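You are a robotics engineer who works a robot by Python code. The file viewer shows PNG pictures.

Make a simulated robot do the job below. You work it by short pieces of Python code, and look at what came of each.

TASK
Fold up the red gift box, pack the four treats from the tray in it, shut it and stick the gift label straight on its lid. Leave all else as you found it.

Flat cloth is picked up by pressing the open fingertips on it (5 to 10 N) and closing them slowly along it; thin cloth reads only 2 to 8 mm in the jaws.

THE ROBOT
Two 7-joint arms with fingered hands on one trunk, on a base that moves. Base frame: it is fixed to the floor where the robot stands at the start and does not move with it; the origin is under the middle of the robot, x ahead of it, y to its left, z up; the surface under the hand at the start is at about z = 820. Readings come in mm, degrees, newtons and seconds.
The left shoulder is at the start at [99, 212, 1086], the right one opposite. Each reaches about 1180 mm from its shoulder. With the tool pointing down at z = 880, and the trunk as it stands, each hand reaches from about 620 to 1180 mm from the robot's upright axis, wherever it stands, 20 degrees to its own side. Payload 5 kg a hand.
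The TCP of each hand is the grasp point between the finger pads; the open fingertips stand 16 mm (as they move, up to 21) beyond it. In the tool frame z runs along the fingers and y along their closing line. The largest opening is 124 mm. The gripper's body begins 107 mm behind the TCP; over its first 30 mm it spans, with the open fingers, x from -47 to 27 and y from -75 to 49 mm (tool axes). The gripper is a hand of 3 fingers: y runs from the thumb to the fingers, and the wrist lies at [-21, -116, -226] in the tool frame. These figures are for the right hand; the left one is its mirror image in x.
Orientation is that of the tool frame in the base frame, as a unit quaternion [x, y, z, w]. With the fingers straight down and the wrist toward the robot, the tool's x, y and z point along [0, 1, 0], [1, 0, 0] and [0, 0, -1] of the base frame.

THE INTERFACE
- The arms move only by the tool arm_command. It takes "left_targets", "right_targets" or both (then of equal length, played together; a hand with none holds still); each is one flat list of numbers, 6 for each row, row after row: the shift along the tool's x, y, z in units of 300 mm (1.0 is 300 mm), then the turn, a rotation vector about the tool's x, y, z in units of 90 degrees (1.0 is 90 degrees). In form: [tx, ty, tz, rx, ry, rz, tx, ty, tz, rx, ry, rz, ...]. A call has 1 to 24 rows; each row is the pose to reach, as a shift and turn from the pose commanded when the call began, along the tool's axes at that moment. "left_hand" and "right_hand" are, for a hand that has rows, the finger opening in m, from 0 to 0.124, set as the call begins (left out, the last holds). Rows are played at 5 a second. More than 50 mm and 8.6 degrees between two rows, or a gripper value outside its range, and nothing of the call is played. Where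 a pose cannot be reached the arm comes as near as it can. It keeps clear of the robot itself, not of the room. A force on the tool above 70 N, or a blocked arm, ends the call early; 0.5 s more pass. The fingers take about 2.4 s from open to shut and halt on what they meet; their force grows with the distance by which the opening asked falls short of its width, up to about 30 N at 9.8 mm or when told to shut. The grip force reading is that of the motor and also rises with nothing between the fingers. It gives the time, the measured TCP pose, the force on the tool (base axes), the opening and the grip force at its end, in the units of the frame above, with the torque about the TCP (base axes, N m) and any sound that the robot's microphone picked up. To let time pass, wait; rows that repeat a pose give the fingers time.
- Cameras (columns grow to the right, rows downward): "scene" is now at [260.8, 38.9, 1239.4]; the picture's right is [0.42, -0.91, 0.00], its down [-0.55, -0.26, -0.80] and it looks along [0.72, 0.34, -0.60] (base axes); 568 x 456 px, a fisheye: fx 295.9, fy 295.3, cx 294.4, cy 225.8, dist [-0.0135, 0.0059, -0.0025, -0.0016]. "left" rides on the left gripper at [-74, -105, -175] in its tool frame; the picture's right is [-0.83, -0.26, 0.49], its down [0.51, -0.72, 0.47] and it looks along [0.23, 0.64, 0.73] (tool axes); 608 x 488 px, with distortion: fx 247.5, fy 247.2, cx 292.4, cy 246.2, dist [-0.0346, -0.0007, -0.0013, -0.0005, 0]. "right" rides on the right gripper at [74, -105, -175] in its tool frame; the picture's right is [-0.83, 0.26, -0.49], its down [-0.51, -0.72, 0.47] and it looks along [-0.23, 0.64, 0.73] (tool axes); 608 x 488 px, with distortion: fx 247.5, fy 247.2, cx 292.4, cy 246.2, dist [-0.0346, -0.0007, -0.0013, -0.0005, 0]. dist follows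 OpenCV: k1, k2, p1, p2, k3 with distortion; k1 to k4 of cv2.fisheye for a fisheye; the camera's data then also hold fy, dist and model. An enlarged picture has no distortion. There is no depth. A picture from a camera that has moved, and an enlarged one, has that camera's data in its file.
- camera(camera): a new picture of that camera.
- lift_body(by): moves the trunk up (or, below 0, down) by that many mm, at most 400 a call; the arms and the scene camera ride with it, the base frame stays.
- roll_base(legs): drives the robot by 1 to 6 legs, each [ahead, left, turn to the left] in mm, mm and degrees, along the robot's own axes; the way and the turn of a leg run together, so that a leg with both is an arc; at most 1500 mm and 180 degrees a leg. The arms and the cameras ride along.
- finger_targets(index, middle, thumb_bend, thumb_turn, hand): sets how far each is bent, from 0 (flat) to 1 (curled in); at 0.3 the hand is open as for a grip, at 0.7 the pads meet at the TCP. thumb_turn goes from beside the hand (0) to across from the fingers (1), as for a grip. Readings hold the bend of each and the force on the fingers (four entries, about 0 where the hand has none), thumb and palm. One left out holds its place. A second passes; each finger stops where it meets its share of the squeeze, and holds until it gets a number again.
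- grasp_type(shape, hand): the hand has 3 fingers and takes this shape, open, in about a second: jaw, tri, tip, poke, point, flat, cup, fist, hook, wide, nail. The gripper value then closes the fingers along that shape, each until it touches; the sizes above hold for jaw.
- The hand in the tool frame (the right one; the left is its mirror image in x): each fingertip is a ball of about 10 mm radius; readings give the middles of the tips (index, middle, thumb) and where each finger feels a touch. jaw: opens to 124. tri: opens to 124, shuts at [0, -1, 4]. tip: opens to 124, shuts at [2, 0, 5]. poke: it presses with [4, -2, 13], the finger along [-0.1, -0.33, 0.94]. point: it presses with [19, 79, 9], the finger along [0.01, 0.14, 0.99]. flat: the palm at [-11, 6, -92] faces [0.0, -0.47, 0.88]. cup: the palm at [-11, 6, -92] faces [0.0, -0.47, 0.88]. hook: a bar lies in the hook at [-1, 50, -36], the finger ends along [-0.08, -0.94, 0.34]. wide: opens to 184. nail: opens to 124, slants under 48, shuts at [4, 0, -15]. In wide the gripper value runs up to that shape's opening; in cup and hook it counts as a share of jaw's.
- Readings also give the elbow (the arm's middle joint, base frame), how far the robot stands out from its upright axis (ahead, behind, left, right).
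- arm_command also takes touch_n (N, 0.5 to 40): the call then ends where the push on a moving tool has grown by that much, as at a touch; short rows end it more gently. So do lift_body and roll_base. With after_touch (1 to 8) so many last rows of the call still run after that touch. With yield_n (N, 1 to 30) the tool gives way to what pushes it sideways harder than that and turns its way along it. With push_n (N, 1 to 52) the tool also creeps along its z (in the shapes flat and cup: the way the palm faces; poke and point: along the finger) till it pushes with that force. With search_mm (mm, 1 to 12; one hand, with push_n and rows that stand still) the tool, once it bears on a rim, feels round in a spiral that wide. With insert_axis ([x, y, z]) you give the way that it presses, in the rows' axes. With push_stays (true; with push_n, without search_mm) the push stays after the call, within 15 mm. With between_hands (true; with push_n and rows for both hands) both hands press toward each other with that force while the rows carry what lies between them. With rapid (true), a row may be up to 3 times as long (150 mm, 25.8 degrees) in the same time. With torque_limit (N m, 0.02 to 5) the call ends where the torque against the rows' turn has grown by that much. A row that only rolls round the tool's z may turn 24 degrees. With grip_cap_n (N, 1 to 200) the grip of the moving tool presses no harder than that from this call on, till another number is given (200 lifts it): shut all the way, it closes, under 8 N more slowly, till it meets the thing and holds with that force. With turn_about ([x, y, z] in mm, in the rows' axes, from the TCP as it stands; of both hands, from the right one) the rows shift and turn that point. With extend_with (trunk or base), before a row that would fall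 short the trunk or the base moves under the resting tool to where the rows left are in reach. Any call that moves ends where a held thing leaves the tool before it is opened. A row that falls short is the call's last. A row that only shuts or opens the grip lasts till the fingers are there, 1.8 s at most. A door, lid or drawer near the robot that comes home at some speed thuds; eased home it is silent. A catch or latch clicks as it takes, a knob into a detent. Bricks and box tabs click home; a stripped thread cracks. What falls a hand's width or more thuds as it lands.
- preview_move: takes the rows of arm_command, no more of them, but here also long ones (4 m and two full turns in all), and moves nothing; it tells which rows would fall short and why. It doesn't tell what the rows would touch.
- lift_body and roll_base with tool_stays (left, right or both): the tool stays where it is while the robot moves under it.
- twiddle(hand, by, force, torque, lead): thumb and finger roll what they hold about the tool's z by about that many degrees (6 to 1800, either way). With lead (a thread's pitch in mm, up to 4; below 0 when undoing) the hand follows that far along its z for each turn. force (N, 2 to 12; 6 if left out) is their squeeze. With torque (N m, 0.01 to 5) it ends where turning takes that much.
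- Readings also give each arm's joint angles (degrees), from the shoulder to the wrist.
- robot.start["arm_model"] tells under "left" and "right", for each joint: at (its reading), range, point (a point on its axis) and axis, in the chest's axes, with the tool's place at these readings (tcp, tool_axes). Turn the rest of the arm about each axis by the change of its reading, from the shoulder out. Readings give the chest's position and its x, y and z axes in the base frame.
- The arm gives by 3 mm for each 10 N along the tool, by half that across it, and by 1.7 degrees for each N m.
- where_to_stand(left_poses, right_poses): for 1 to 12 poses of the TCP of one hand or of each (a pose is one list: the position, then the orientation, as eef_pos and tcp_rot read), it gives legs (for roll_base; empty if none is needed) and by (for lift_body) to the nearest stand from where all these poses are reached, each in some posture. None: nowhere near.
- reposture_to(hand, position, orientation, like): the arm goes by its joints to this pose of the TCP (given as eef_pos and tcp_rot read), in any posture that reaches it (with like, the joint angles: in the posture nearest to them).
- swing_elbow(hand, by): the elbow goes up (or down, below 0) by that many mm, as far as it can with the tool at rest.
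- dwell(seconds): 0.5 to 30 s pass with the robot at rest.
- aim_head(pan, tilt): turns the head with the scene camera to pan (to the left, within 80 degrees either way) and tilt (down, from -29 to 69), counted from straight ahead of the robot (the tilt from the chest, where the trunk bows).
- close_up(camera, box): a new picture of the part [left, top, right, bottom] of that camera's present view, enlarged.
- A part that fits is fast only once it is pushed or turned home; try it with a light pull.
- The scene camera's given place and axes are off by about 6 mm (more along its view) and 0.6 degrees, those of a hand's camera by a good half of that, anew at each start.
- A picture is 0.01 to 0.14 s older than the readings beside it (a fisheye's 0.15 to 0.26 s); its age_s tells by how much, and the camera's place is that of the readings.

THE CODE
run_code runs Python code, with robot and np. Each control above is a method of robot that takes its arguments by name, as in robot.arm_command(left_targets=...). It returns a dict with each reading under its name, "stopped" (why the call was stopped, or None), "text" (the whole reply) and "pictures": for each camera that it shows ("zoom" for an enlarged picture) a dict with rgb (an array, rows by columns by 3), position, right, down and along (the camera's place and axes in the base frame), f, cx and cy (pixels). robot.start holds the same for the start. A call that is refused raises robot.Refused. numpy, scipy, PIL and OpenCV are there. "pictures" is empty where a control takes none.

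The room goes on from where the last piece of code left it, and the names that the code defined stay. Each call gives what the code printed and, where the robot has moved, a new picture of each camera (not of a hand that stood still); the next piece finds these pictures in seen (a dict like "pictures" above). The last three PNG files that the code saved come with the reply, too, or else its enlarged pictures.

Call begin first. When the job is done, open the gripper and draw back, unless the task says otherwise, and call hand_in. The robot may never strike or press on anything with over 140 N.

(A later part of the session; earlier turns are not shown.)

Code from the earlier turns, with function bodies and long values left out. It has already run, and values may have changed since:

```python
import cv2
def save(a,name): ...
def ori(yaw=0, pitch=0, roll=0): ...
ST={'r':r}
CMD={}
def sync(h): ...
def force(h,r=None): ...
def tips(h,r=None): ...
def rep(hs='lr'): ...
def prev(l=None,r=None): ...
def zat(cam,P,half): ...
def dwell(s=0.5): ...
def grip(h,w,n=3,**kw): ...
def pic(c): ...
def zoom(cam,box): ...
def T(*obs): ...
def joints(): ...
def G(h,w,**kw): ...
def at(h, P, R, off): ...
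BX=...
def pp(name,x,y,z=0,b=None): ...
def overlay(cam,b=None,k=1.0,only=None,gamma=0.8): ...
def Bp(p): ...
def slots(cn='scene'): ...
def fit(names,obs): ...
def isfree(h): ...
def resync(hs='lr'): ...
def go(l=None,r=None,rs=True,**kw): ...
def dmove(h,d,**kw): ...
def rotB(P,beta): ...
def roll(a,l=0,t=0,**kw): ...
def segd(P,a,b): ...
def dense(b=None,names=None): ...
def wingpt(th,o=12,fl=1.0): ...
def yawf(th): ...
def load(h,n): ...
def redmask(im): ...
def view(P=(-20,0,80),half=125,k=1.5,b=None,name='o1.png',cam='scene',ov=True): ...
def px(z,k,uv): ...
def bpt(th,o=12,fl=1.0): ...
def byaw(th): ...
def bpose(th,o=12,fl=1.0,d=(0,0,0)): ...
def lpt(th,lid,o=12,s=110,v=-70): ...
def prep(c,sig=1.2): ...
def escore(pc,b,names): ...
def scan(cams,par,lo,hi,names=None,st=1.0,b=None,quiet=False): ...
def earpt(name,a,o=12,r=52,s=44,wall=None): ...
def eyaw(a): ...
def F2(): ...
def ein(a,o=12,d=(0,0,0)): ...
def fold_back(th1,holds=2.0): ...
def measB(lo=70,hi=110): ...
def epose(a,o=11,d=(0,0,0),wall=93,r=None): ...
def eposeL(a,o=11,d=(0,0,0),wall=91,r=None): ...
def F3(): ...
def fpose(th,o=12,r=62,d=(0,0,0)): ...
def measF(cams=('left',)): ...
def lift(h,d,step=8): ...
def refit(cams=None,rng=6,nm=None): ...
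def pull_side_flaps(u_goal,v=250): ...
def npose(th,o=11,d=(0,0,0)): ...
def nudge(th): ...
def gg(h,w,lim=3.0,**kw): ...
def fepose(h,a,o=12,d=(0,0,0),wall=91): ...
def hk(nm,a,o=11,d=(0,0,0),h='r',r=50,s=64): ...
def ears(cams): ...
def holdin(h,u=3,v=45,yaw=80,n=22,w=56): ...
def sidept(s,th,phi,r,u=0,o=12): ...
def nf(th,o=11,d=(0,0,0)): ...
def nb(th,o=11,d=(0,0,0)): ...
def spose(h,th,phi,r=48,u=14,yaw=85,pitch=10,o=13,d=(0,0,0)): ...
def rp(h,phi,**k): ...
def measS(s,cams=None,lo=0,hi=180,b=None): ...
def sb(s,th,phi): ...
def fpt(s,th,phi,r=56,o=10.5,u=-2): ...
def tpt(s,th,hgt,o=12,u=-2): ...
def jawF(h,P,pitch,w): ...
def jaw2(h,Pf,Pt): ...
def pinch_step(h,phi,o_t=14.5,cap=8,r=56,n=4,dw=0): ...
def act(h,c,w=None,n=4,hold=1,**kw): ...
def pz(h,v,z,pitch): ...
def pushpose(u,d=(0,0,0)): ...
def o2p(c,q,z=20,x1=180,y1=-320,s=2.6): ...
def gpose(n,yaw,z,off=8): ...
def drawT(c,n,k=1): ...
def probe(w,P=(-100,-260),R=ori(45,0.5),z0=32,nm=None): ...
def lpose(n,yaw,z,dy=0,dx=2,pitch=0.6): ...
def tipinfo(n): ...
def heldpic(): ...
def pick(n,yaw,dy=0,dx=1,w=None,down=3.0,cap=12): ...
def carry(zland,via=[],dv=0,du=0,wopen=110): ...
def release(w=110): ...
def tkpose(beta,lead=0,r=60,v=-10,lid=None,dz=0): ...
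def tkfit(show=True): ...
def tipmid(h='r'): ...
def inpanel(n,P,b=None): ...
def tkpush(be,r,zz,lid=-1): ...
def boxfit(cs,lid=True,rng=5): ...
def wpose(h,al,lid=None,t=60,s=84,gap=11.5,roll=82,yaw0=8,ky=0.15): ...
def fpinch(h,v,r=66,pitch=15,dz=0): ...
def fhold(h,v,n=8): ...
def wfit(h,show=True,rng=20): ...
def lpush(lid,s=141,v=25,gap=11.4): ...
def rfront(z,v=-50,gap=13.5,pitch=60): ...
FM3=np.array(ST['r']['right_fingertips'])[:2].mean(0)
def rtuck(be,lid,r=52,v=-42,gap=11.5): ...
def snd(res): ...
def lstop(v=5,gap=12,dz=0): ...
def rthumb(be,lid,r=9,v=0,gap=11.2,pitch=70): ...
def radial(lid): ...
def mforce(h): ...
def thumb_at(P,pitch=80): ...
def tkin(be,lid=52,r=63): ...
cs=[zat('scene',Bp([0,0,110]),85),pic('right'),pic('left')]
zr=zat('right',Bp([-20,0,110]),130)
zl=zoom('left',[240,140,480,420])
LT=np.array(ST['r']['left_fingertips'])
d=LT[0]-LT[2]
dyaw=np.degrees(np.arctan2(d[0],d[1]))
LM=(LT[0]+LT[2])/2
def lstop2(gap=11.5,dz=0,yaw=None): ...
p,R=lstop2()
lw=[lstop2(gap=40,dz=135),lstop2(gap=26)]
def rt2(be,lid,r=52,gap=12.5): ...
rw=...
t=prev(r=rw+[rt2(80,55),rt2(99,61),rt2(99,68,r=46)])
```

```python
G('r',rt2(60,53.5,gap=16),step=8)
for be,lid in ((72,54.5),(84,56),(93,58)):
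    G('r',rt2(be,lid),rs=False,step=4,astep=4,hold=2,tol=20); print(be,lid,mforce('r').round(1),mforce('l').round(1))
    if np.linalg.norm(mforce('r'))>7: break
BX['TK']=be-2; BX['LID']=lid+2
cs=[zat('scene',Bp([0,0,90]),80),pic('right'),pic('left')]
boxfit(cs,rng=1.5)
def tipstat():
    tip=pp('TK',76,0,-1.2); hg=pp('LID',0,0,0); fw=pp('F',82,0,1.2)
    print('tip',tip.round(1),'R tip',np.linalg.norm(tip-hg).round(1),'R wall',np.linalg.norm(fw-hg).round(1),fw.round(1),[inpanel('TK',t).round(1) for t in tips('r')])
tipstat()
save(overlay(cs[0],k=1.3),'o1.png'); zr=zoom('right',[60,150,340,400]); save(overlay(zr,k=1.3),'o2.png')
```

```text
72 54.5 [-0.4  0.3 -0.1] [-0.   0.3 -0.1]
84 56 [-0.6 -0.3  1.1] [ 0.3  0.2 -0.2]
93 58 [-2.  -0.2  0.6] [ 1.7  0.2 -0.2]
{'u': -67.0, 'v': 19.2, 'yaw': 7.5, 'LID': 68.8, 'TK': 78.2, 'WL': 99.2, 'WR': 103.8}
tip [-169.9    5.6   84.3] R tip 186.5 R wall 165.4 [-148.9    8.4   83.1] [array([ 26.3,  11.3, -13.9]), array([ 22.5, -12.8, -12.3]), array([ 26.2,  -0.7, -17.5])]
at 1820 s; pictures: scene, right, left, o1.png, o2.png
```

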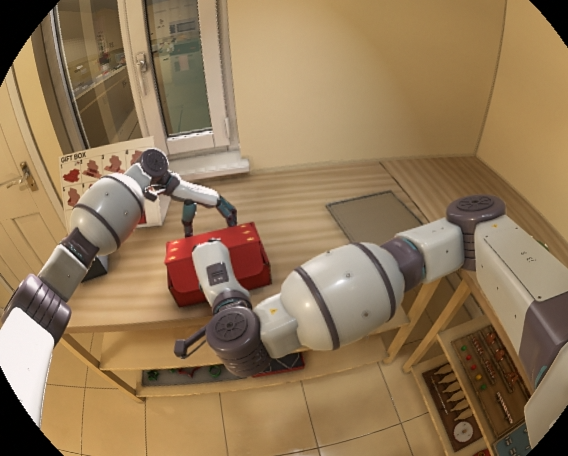

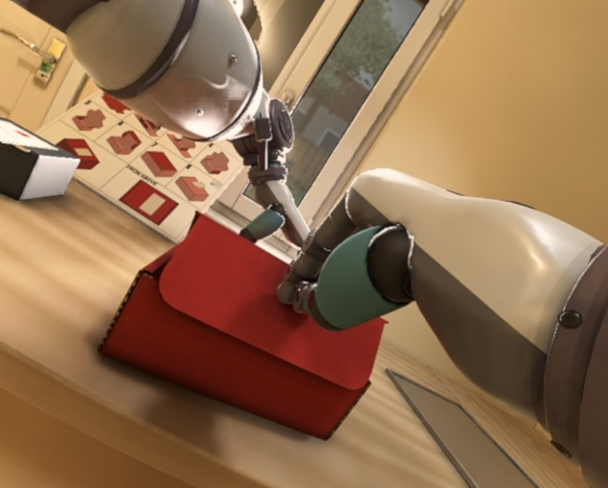

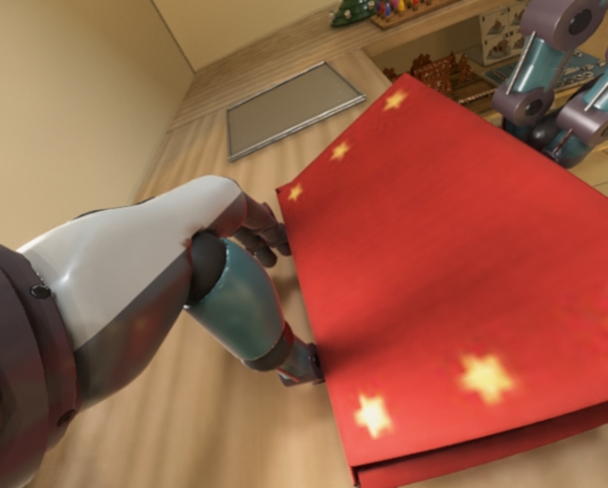

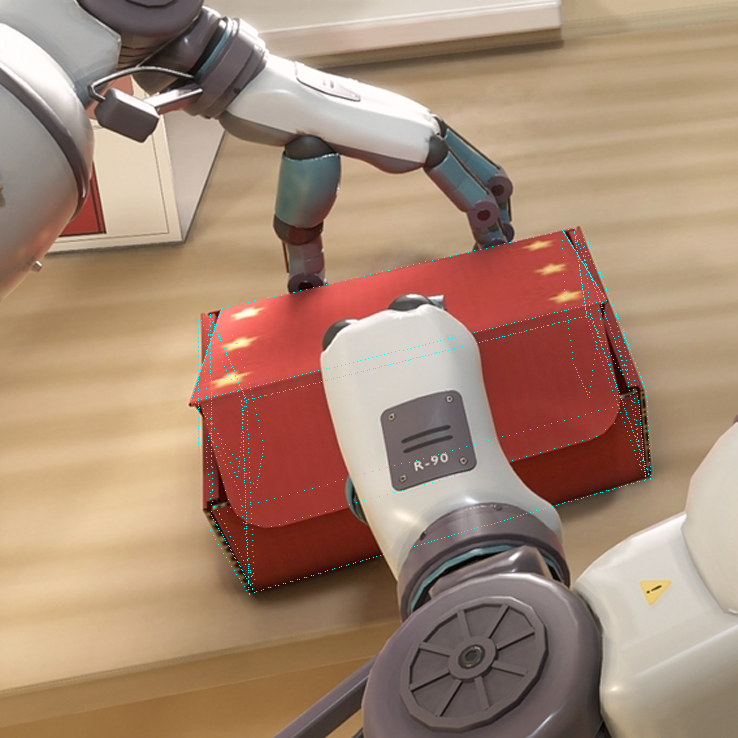

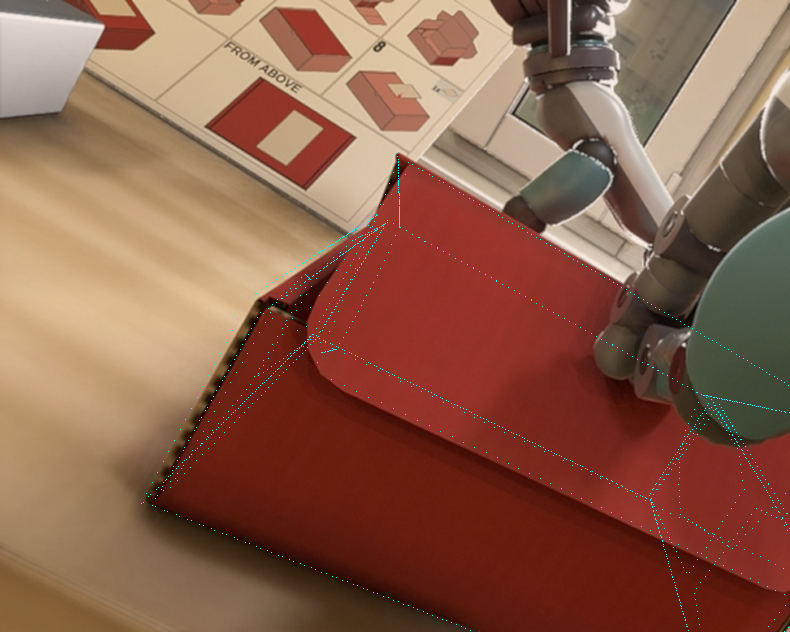

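```python
def state(show=False,rng=1.0):
    cs=[zat('scene',Bp([0,0,90]),80),pic('right'),pic('left')]
    for it in range(2):
        scan(cs,'LID',BX['LID']-8,BX['LID']+8,names=['LID'],quiet=True); scan(cs,'TK',BX['TK']-10,BX['TK']+10,names=['TK'],quiet=True)
    print('LID',BX['LID'],'TK',BX['TK'],end=' '); tipstat()
    if show: save(overlay(cs[0],k=1.3),'o1.png'); zr=zoom('right',[60,150,340,400]); save(overlay(zr,k=1.3),'o2.png')
BX['v']=17.5
for be,lid in ((86,67.5),(89,65),(91,62)):
    G('r',rt2(be,lid,r=24,gap=11.5),rs=False,step=3,astep=4,hold=2,tol=20); print(be,lid,mforce('r').round(1),mforce('l').round(1))
    if np.linalg.norm(mforce('r'))>9: break
BX['TK']=be-2; BX['LID']=lid+2
state(True)
```

```text
86 67.5 [-4.5 -0.6  1.6] [2.9 0.6 0. ]
89 65 [-4.8 -0.9  1.6] [ 3.1  0.6 -0.3]
91 62 [-4.7 -1.1  2.1] [3.3 0.7 0.5]
LID 62.0 TK 94.0 tip [-151.7    6.3   94.2] R tip 168.5 R wall 165.4 [-148.9    6.6   83.1] [array([ 29.3,  12.9, -18.6]), array([ 20. , -12.2, -11.5]), array([ 22.7,  -0.6, -20.1])]
at 1827 s; pictures: scene, right, o1.png, o2.png
```

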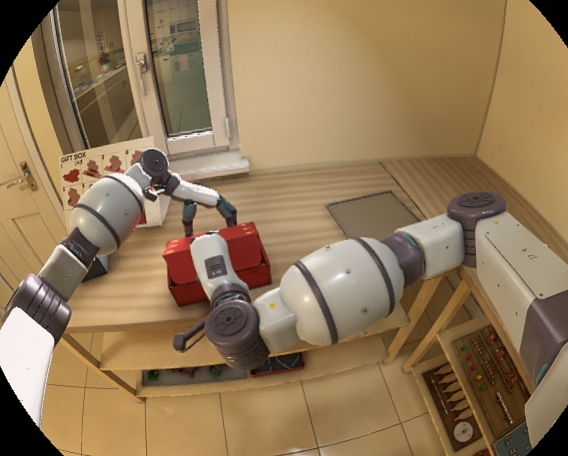

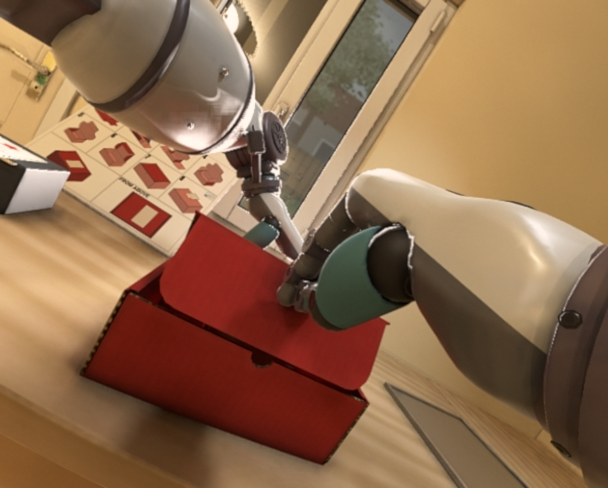

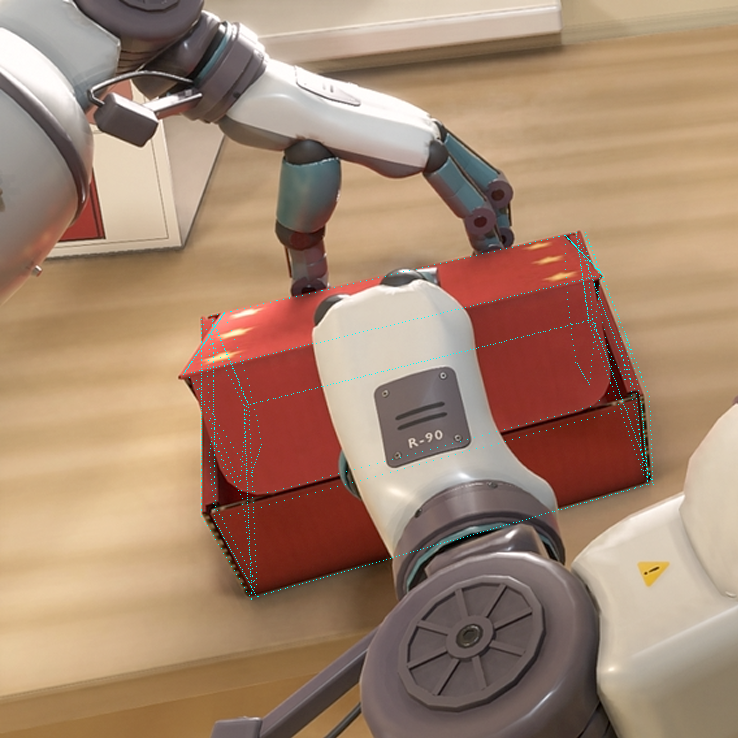

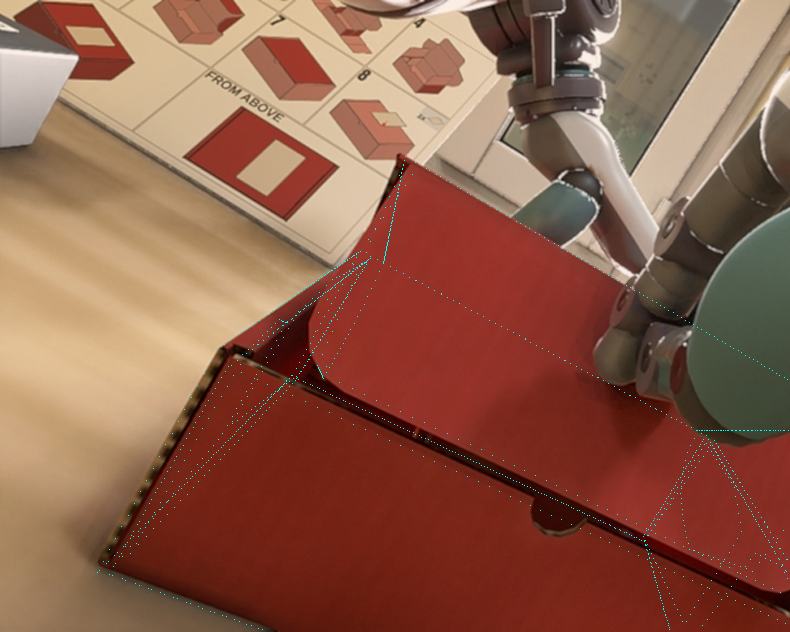

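```python
G('r',rt2(100,62.5,r=24,gap=11.5),rs=False,step=2,astep=4,hold=2,tol=20); print(mforce('r').round(1),mforce('l').round(1))
BX['TK']=100; BX['LID']=62.5
state(True)
```

```text
[-5.5 -0.4  1.9] [3.2 0.3 0.2]
LID 62.25 TK 101.25 tip [-142.9    7.4   89.7] R tip 159.5 R wall 165.4 [-148.9    6.6   83.1] [array([ 30.9,  13.8, -18.5]), array([ 20.8, -12.6, -11.3]), array([ 23.8,  -1.1, -19.9])]
at 1832 s; pictures: scene, right, o1.png, o2.png
```

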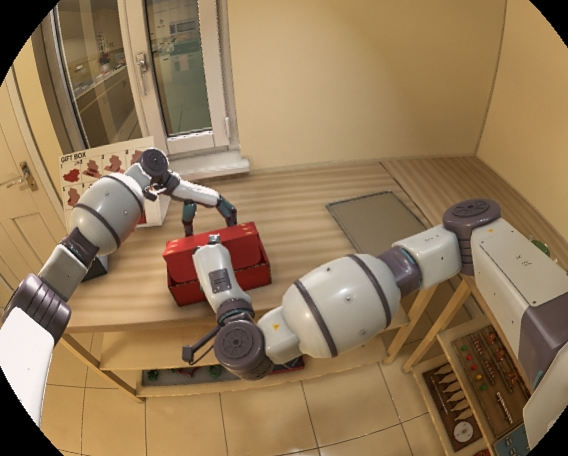

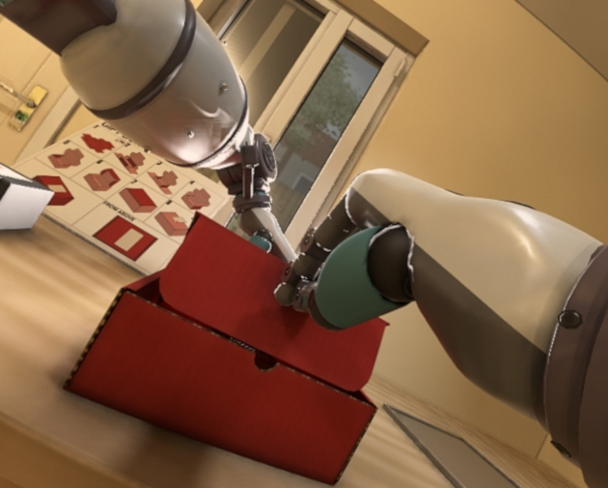

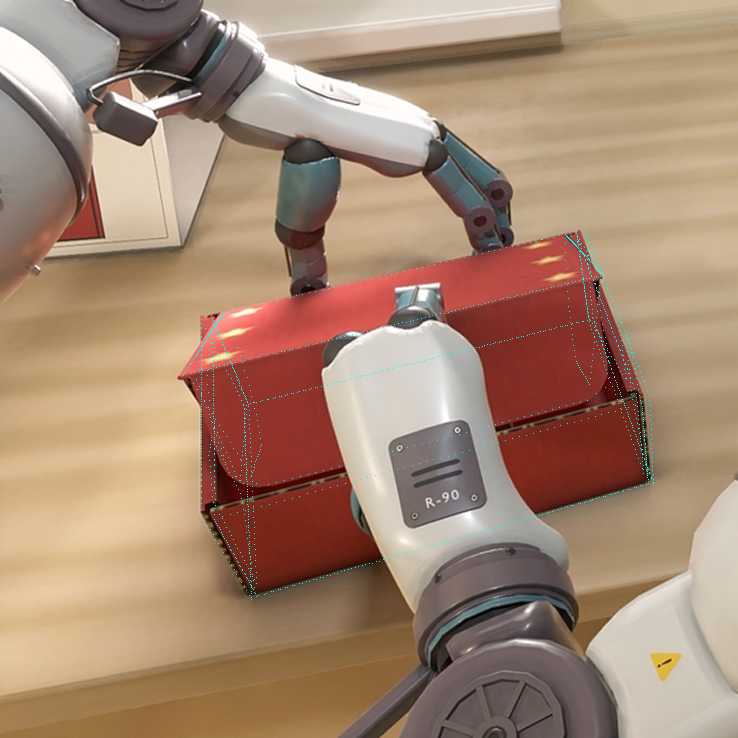

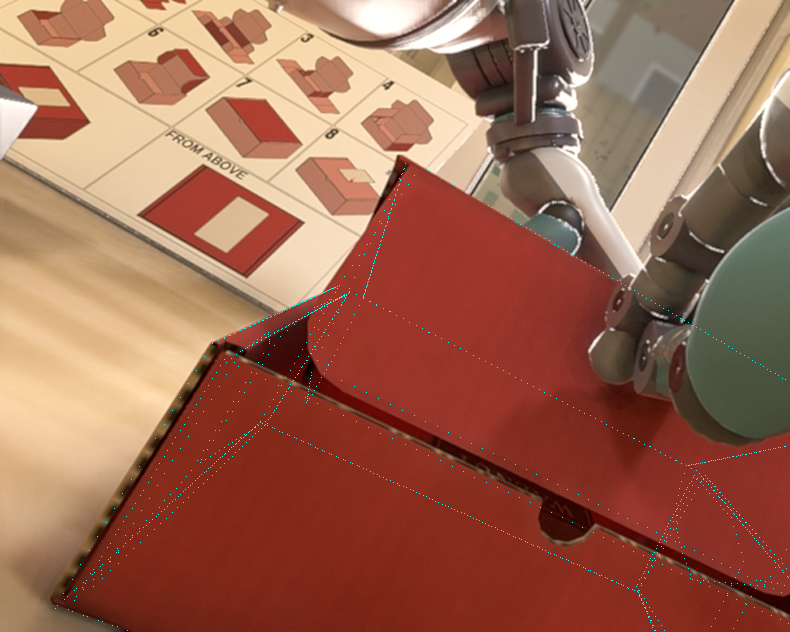

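```python
for be,lid in ((100,67),(97,73)):
    G('r',rt2(be,lid,r=24,gap=11.5),rs=False,step=4,astep=4,hold=1,tol=20); print(be,lid,force('r').round(1),force('l').round(1))
dmove('r',[-30,0,6],step=6,tol=20)
BX['TK']=95; BX['LID']=73
state(True)
```

```text
100 67 [-5.5  0.1  1.8] [3.7 0.6 0.4]
97 73 [-5.7 -0.6  1.6] [ 3.9  1.9 -0.1]
LID 73.5 TK 93.0 tip [-151.6    6.3   60.9] R tip 169.7 R wall 165.4 [-148.9    6.6   83.1] [array([ 30.3,  16.3, -43.3]), array([ 21.4,  -9. , -36.1]), array([ 23.5,   3.7, -43.7])]
at 1839 s; pictures: scene, right, o1.png, o2.png
```

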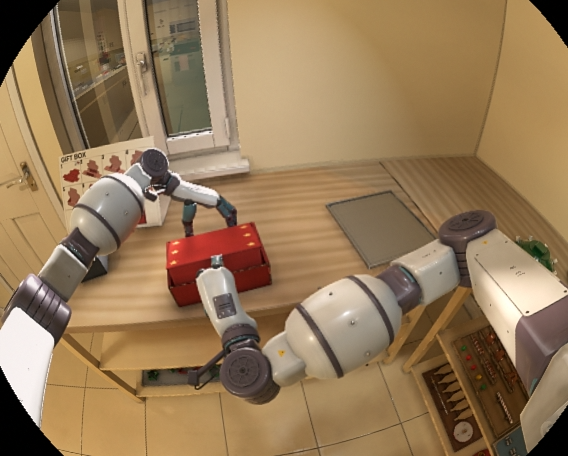

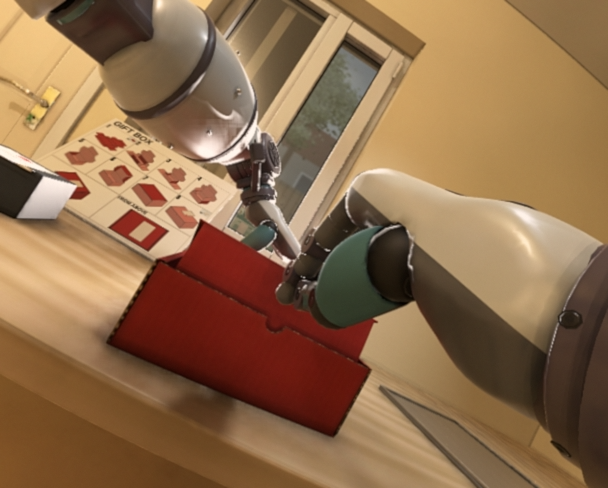

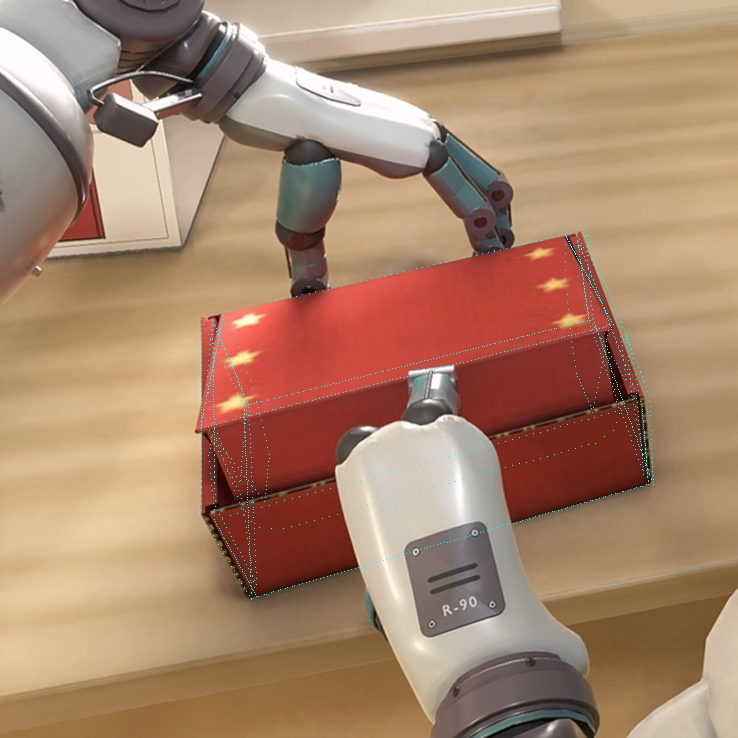

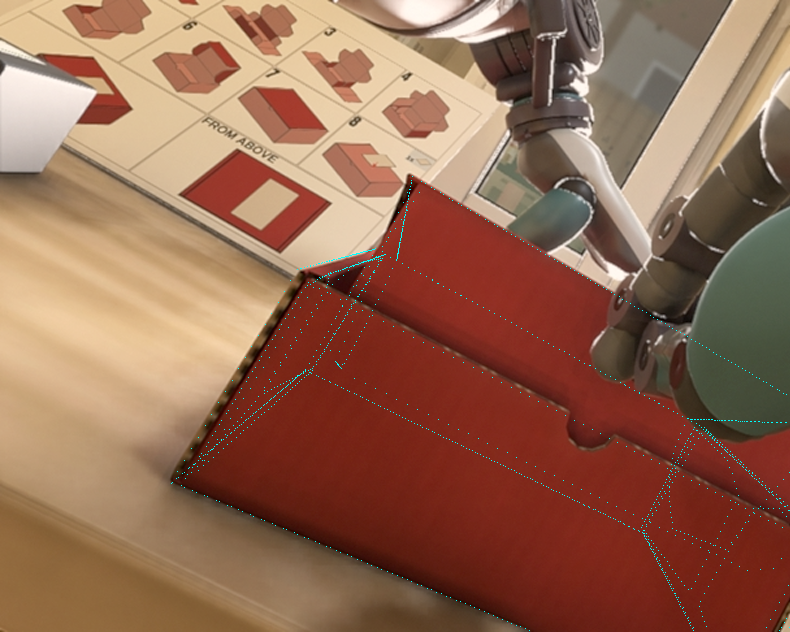

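```python
def rlid(lid,s=133,v=0,gap=12.5,pitch=8):
    return at('r',pp('LID',s,v,-gap,dict(BX,LID=lid)),ori(BX['yaw'],pitch),FM3)
G('r',[(CMD['r'][0]+[0,0,55],ori(BX['yaw'],35)),rlid(73.5,gap=35),rlid(73.5,gap=16)],step=15)
for lid in (80,86,90,92.5):
    res=G('r',rlid(lid),rs=False,step=4,hold=2,tol=20); print(lid,mforce('r').round(1),tips('r')[:,2].round(1),snd(res))
for i in range(6):
    res=dmove('r',[0,0,-1.5],step=1.5,hold=2,tol=20); f=mforce('r'); print(f.round(1),tips('r')[:,2].round(1),snd(res))
    if f[2]>4.5: break
dwell(3)
for i in range(3):
    res=dmove('r',[0,0,6],step=3,hold=2,tol=20); print(mforce('r').round(1),tips('r')[:,2].round(1))
G('r',[(CMD['r'][0]+[0,0,25],CMD['r'][1]),(np.array([-215,-150,150.]),ori(22,50))])
G('l',[lstop2(gap=30),lstop2(gap=35,dz=110)],step=20)
BX['LID']=92; BX['TK']=88
z=view(P=Bp([0,0,70]),half=70,k=1.4,ov=False); zr=zat('right',Bp([-30,0,70]),110); save(zr['rgb'],'o2.png')
```

```text
80 [ 0.2 -0.   1. ] [125.  120.2 128. ] []
86 [ 1.  -0.2  1.1] [111.7 107.5 116. ] []
90 [0.1 0.  1.3] [102.9  98.8 106.3] []
92.5 [-0.   0.6  1. ] [ 98.8  93.9 101.4] []
[ 0.2 -0.4  3.3] [ 98.5  93.7 100.6] []
[ 0.7 -0.2  5.6] [98.  93.  99.9] []
[-0.1 -0.2  0.1] [101.8  95.9 104.1]
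[-0.7  0.1  0.1] [105.9 101.6 109.4]
[-0.  -0.1  0.2] [113.7 108.  116.5]
at 1865 s; pictures: scene, right, left, o1.png, o2.png
```

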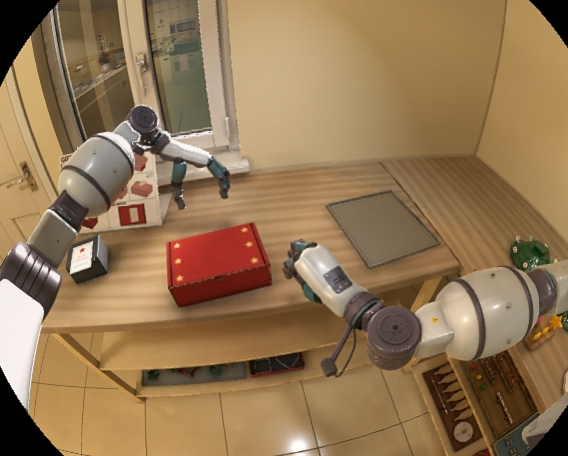

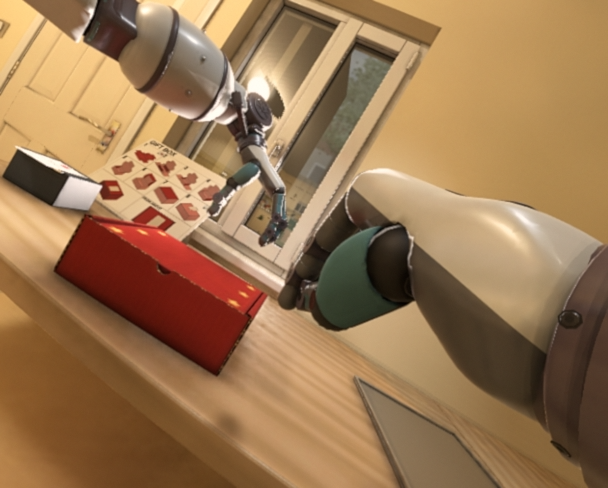

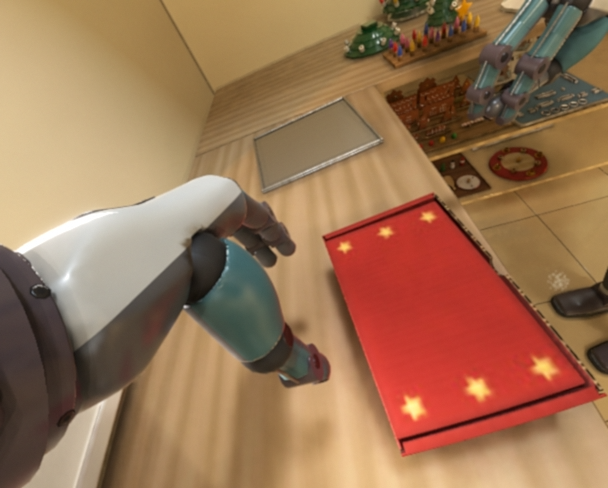

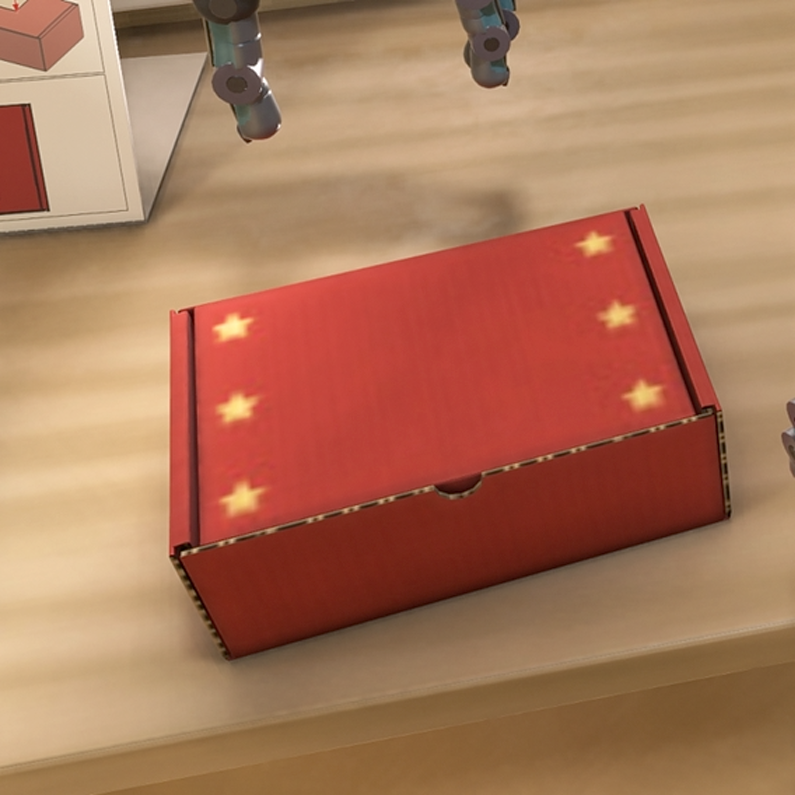

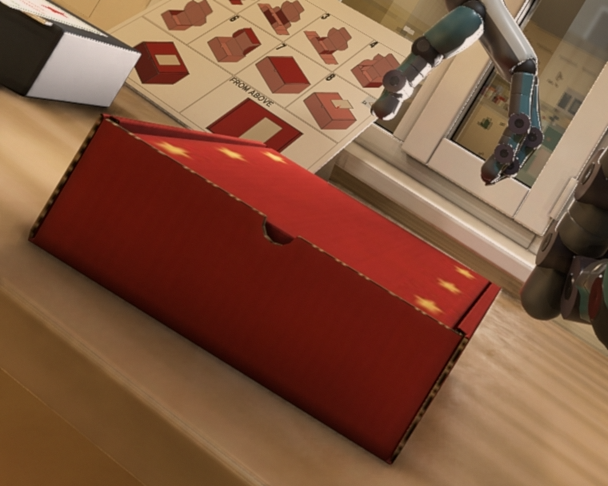

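```python
src=np.float32([(195,92),(457,268),(395,405),(144,243)]); dst=np.float32([(81.5,124.7),(81.5,-124.7),(-81.5,-124.7),(-81.5,124.7)])
Hm=cv2.getPerspectiveTransform(src,dst)
lab=cv2.perspectiveTransform(np.float32([[(302,192),(379,243),(338,344),(262,294)]]),Hm)[0]; print(lab.round(1),lab.mean(0))
lw=[(np.array([-20,150,230.]),ori(-55,5)),(np.array([-120,330,210.]),ori(-10,10)),(np.array([-130,520,170.]),ori(0,15))]
print(prev(l=lw))
G('l',lw); dwell(0.5)
zl=zat('left',(10,440,60),110); save(zl['rgb'],'o1.png')
zs=zat('scene',(10,440,60),35); save(zs['rgb'],'o2.png'); joints()
```

```text
[[ 57.4  17. ]
 [ 57.8 -57.1]
 [-58.4 -58.3]
 [-57.8  17.4]] [ -0.2579565 -20.273224 ]
every row is in reach
left fingertips at the last pose, as now bent (base frame): [[642.0, 535.0, 998.0], [634.0, 558.0, 998.0], [532.0, 510.0, 970.0]]
left [57.3, 93.9, -46.8, 108.2, 61.9, -27.8, 34.4] elbow [-720.  625.  467.]
right [82.2, 62.2, -97.0, 139.4, -39.9, -59.6, 100.6] elbow [-525. -683.  311.]
at 1873 s; pictures: scene, left, o1.png, o2.png
```

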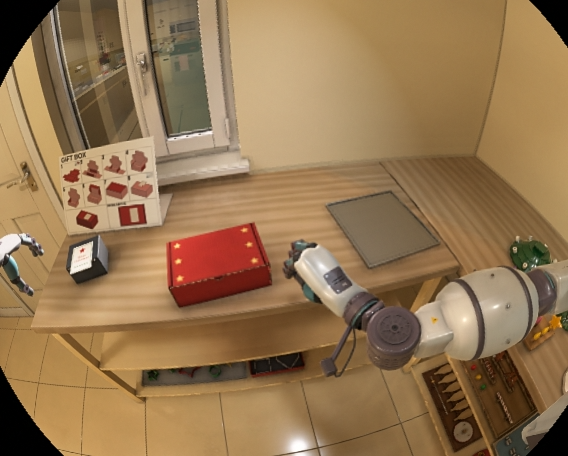

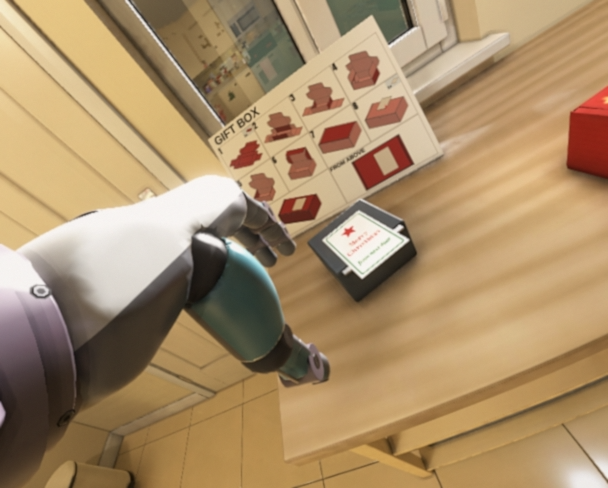

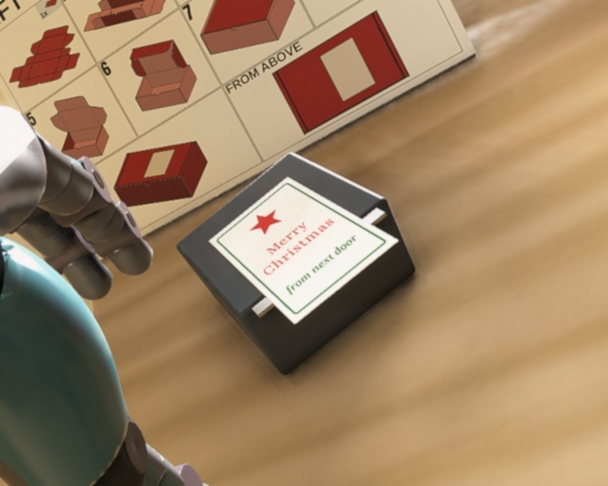

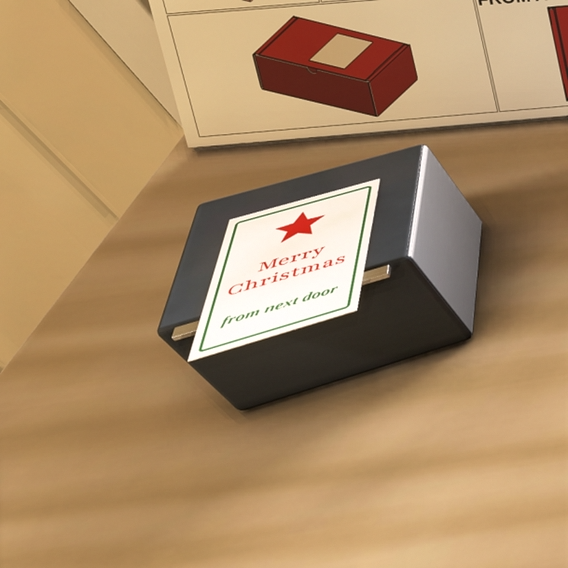

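```python
ol=[(209,241),(288,177),(399,240),(296,324)]; os_=[(229,219),(380,179),(358,310),(188,361)]
C=[]
for a,b in zip(ol,os_):
    P,e=T((zl,a),(zs,b)); C.append(P); print(P,e)
C=np.array(C); print([np.linalg.norm(C[i]-C[(i+1)%4]).round(1) for i in range(4)])
for nm,a,b in (('bar R',(383,212),(388,268)),('bar L',(255,311),(174,332)),('top far R',(291,153),(424,146)),('top far L',(177,246),(198,206)),('top near R',(386,200),(410,258)),('top near L',(240,317),(158,331)),('bot near L',(287,374),(241,409)),('bot near R',(415,270),(472,335))):
    print(nm,T((zl,a),(zs,b)))
z2=zoom('left',[305,190,425,310]); save(z2['rgb'],'o1.png')
```

```text
[ 43.5 494.8  76. ] [0.1, 0.1]
[ 61.8 421.   75.8] [0.5, 0.5]
[-47.3 392.9  75. ] [0.4, 0.4]
[-66.8 466.5  75.5] [0.1, 0.1]
[np.float64(76.0), np.float64(112.7), np.float64(76.1), np.float64(113.9)]
bar R (array([-18.5, 388.3,  74.7]), [0.7, 0.7])
bar L (array([-41.9, 485.1,  74.5]), [0.5, 0.5])
top far R (array([ 91.4, 407.8,  73.3]), [0.5, 0.5])
top far L (array([ 61.9, 520.5,  74. ]), [0.1, 0.1])
top near R (array([ -9.1, 381.5,  72.3]), [0.2, 0.2])
top near L (array([-38.1, 495.6,  72.8]), [0.1, 0.1])
bot near L (array([-40.2, 493.1,   3.4]), [0.2, 0.2])
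bot near R (array([ -9.2, 381.2,   1.8]), [0.0, 0.0])
at 1875 s; pictures: o1.png
```

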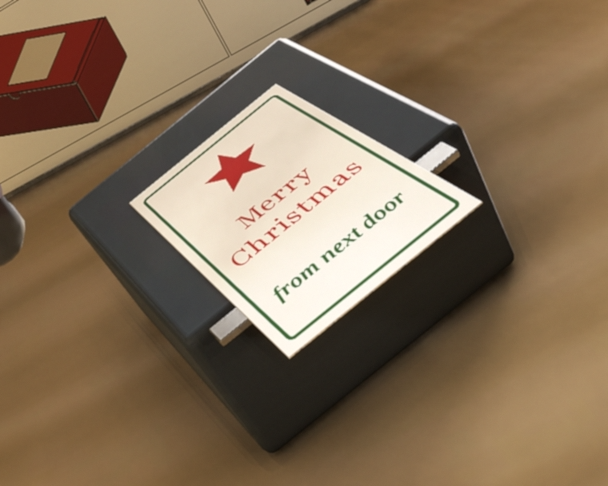

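```python
LN=(C[2]+C[3])/2; LF=(C[0]+C[1])/2; LA=np.degrees(np.arctan2(*(LF-LN)[1::-1])); e1=(LF-LN)/np.linalg.norm(LF-LN); print(LN,LA)
def lpick(d=13,dz=0,pitch=70):
    return at('l',LN+d*e1+[0,0,dz],ori(LA,pitch),np.array([-3,0,3.5]))
lw=[(np.array([-150,430,150.]),ori(10,45)),lpick(-60,30,65),lpick(-30,2),lpick(13)]
print(prev(l=lw))
G('l',lw[:2],lh=36); res=G('l',lw[2],step=6,touch_n=3); dwell(0.5); rep('l'); joints()
z=zat('scene',(-80,420,60),55); save(z['rgb'],'o2.png'); save(zoom('left',[220,170,440,380])['rgb'],'o1.png')
G('r',(np.array([-150,150,170.]),ori(50,45))); zr=zat('right',(-120,420,50),80); save(zr['rgb'],'o3.png')
```

```text
[-57.05 429.7   75.25] 14.416573891241187
every row is in reach
left fingertips at the last pose, as now bent (base frame): [[717.0, 469.0, 947.0], [704.0, 490.0, 947.0], [677.0, 455.0, 838.0]]
l t 1882.7 p [-89.1 418.6  76.5] ypr [14.2 69.8  0.1] F [-1.   0.2 -0.2] w 34.5 ff [0.0, 0.1, 0.0, 0.1, 0.0, 0.0] tips [[-72.9, 413.7, 100.0], [-78.3, 436.5, 101.3], [-95.4, 417.5, 47.8]]
left [62.2, 72.4, -80.9, 106.2, -64.0, -73.6, 134.2] elbow [-624.  591.  308.]
right [83.1, 62.3, -97.3, 139.8, -39.5, -59.8, 100.5] elbow [-523. -683.  308.]
at 1886 s; pictures: scene, right, left, o2.png, o1.png, o3.png
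```

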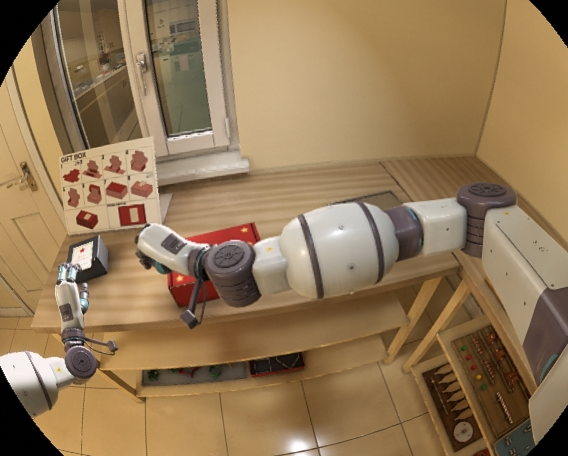

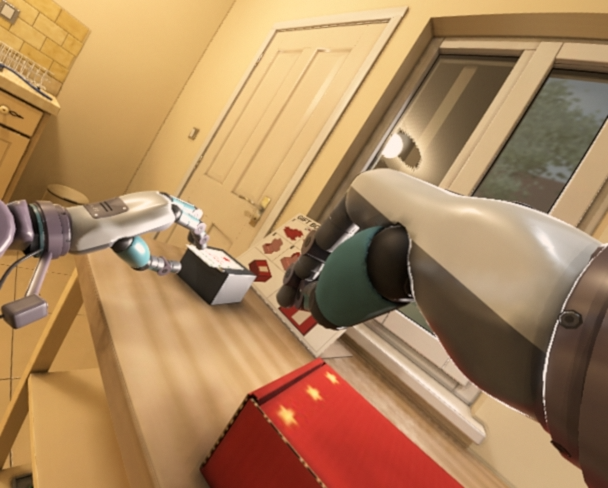

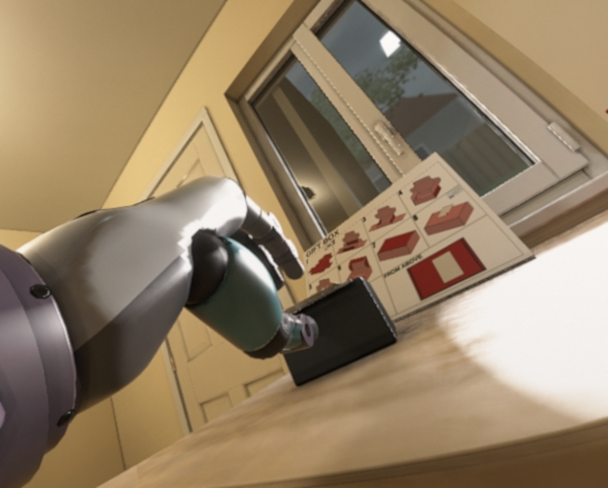

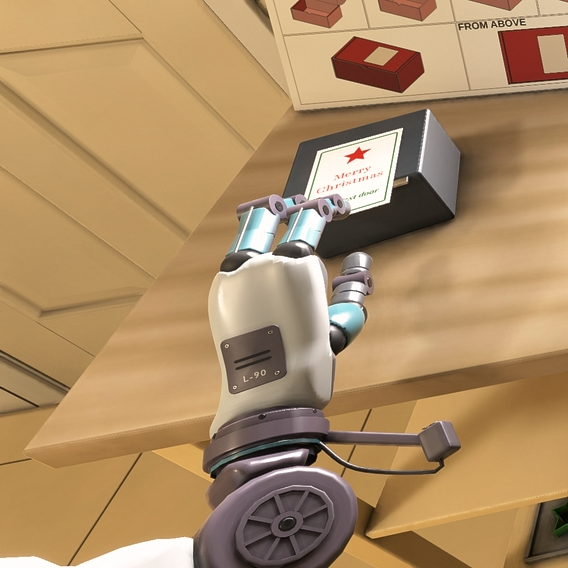

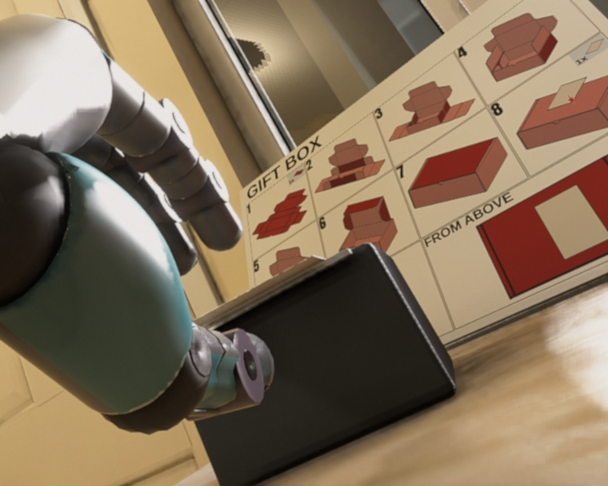

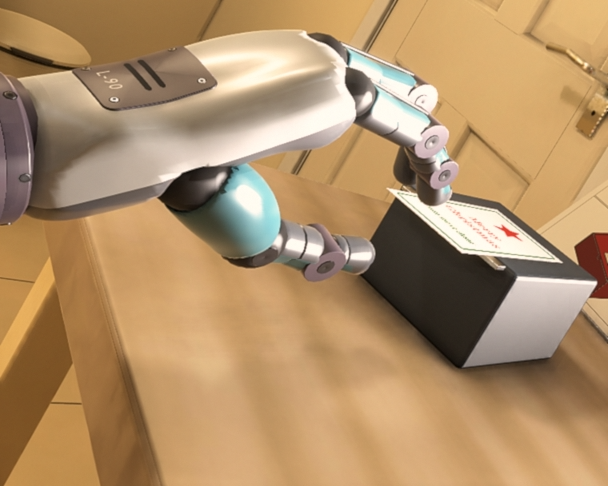

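```python
gg('l',lpick(13,0.5),lim=2.5); rep('l')
def labt(): return [np.array([(t-LN)@e1,np.cross(e1,t-LN)[2],t[2]-LN[2]]).round(1) for t in tips('l')]
print(labt())
grip('l',0,n=8,grip_cap_n=12); dwell(0.5); rep('l'); print(labt(),mforce('l').round(1))
zr=zat('right',(-40,430,70),45); save(zr['rgb'],'o3.png'); z=zat('scene',(-40,430,70),35); save(z['rgb'],'o2.png'); save(zoom('left',[220,200,400,380])['rgb'],'o1.png')
```

```text
[0.1, 0.0, 0.0, 0.1, 0.0, 0.0] [0.3 0.2 0.5]
l t 1890.9 p [-47.3 428.6  75.8] ypr [14.3 69.8 -0.1] F [0.3 0.2 0.5] w 34.7 ff [0.1, 0.0, 0.0, 0.1, 0.0, 0.0] tips [[-31.1, 423.7, 99.3], [-36.5, 446.6, 100.6], [-53.6, 427.4, 47.1]]
[array([ 23.8, -12.3,  24.1]), array([24.2, 11.2, 25.3]), array([  2.6,  -3. , -28.1])]
l t 1895.0 p [-45.4 428.2  78.2] ypr [14.3 70.1 -0.2] F [1.1 0.2 2.6] w 0.3 ff [10.9, 1.6, 0.0, 0.0, 9.8, 0.0] tips [[-35.8, 422.6, 84.9], [-43.0, 444.7, 85.7], [-45.0, 428.2, 68.8]]
[array([ 18.8, -12.2,   9.7]), array([17.4, 11. , 10.4]), array([11.2, -4.4, -6.4])] [ 1.  -0.4  2.3]
at 1896 s; pictures: scene, left, o3.png, o2.png, o1.png
```

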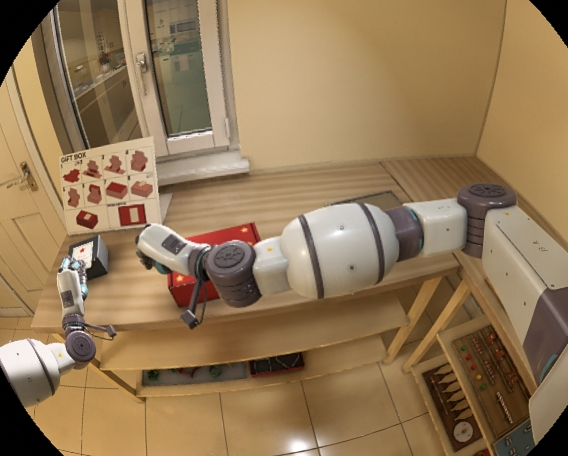

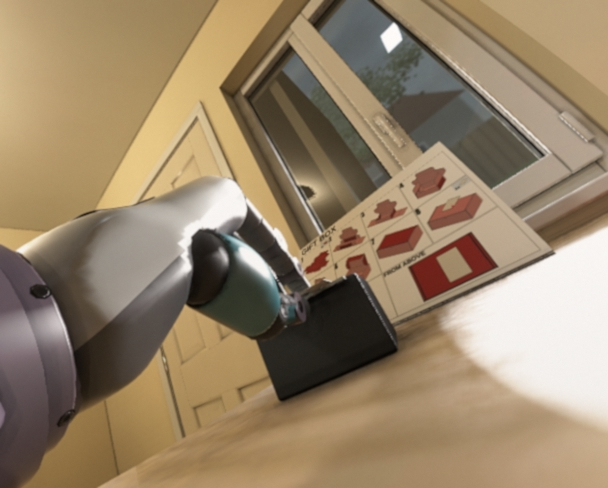

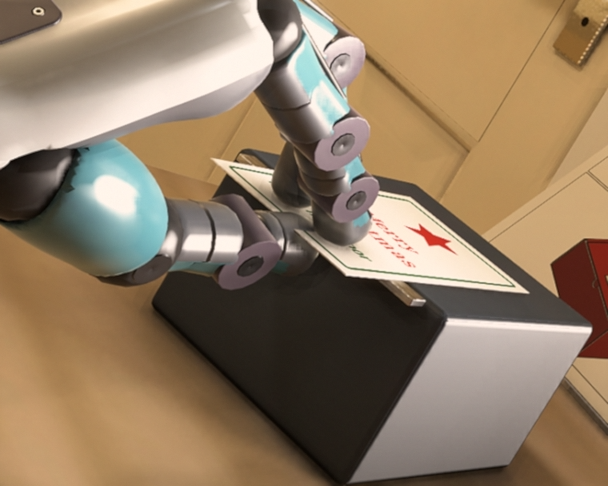

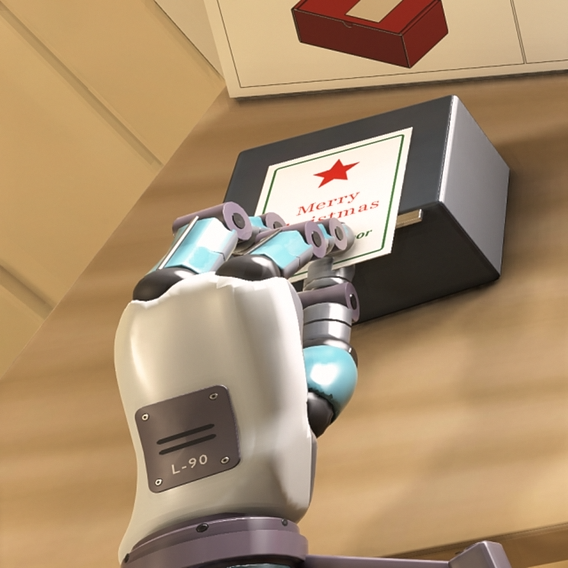

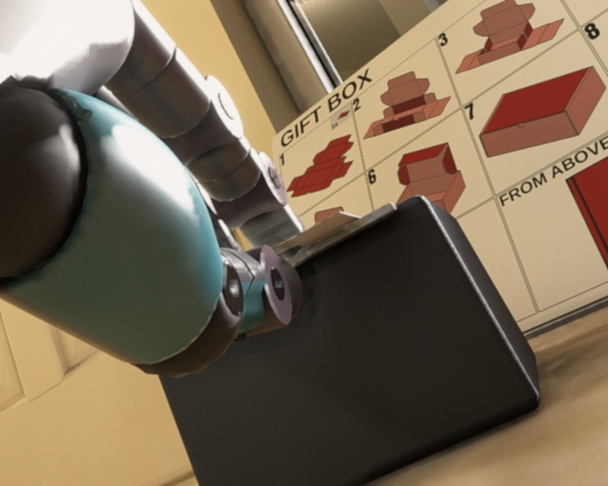

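```python
grip('l',0,n=3,grip_cap_n=18)
sync('l')
for i in range(6):
    res=dmove('l',-1.5*e1+[0,0,2.5],step=3,hold=2,tol=20); f=mforce('l'); print(f.round(1),ST['r']['left_finger forces'],labt()[2],snd(res))
    if np.linalg.norm(f)>9: break
zr=zat('right',(-30,430,80),50); save(zr['rgb'],'o3.png'); z=zat('scene',(-30,430,70),35); save(z['rgb'],'o2.png'); save(zoom('left',[220,200,420,400])['rgb'],'o1.png')
```

```text
[ 0.1 -0.2  1.6] [13.0, 3.4, 0.1, 0.0, 15.0, 0.0] [ 6.6 -2.2 -4.8] []
[0.4 0.2 0.8] [12.1, 3.1, 0.0, 0.0, 14.4, 0.0] [ 4.9 -2.9 -1.7] []
[ 0.3 -0.   1.2] [12.0, 3.2, 0.1, 0.0, 14.3, 0.0] [ 3.6 -3.3 -1. ] []
[ 0.5 -0.2  0.7] [11.7, 3.5, 0.1, 0.1, 14.3, 0.0] [ 1.4 -3.1  2.6] []
[0.4 0.1 0.6] [11.4, 3.6, 0.0, 0.0, 14.3, 0.1] [ 0.7 -1.8  3.7] []
[ 0.2 -0.   0.6] [11.1, 3.6, 0.0, 0.0, 14.1, 0.0] [-0.1 -1.8  6.5] []
at 1907 s; pictures: scene, left, o3.png, o2.png, o1.png
```

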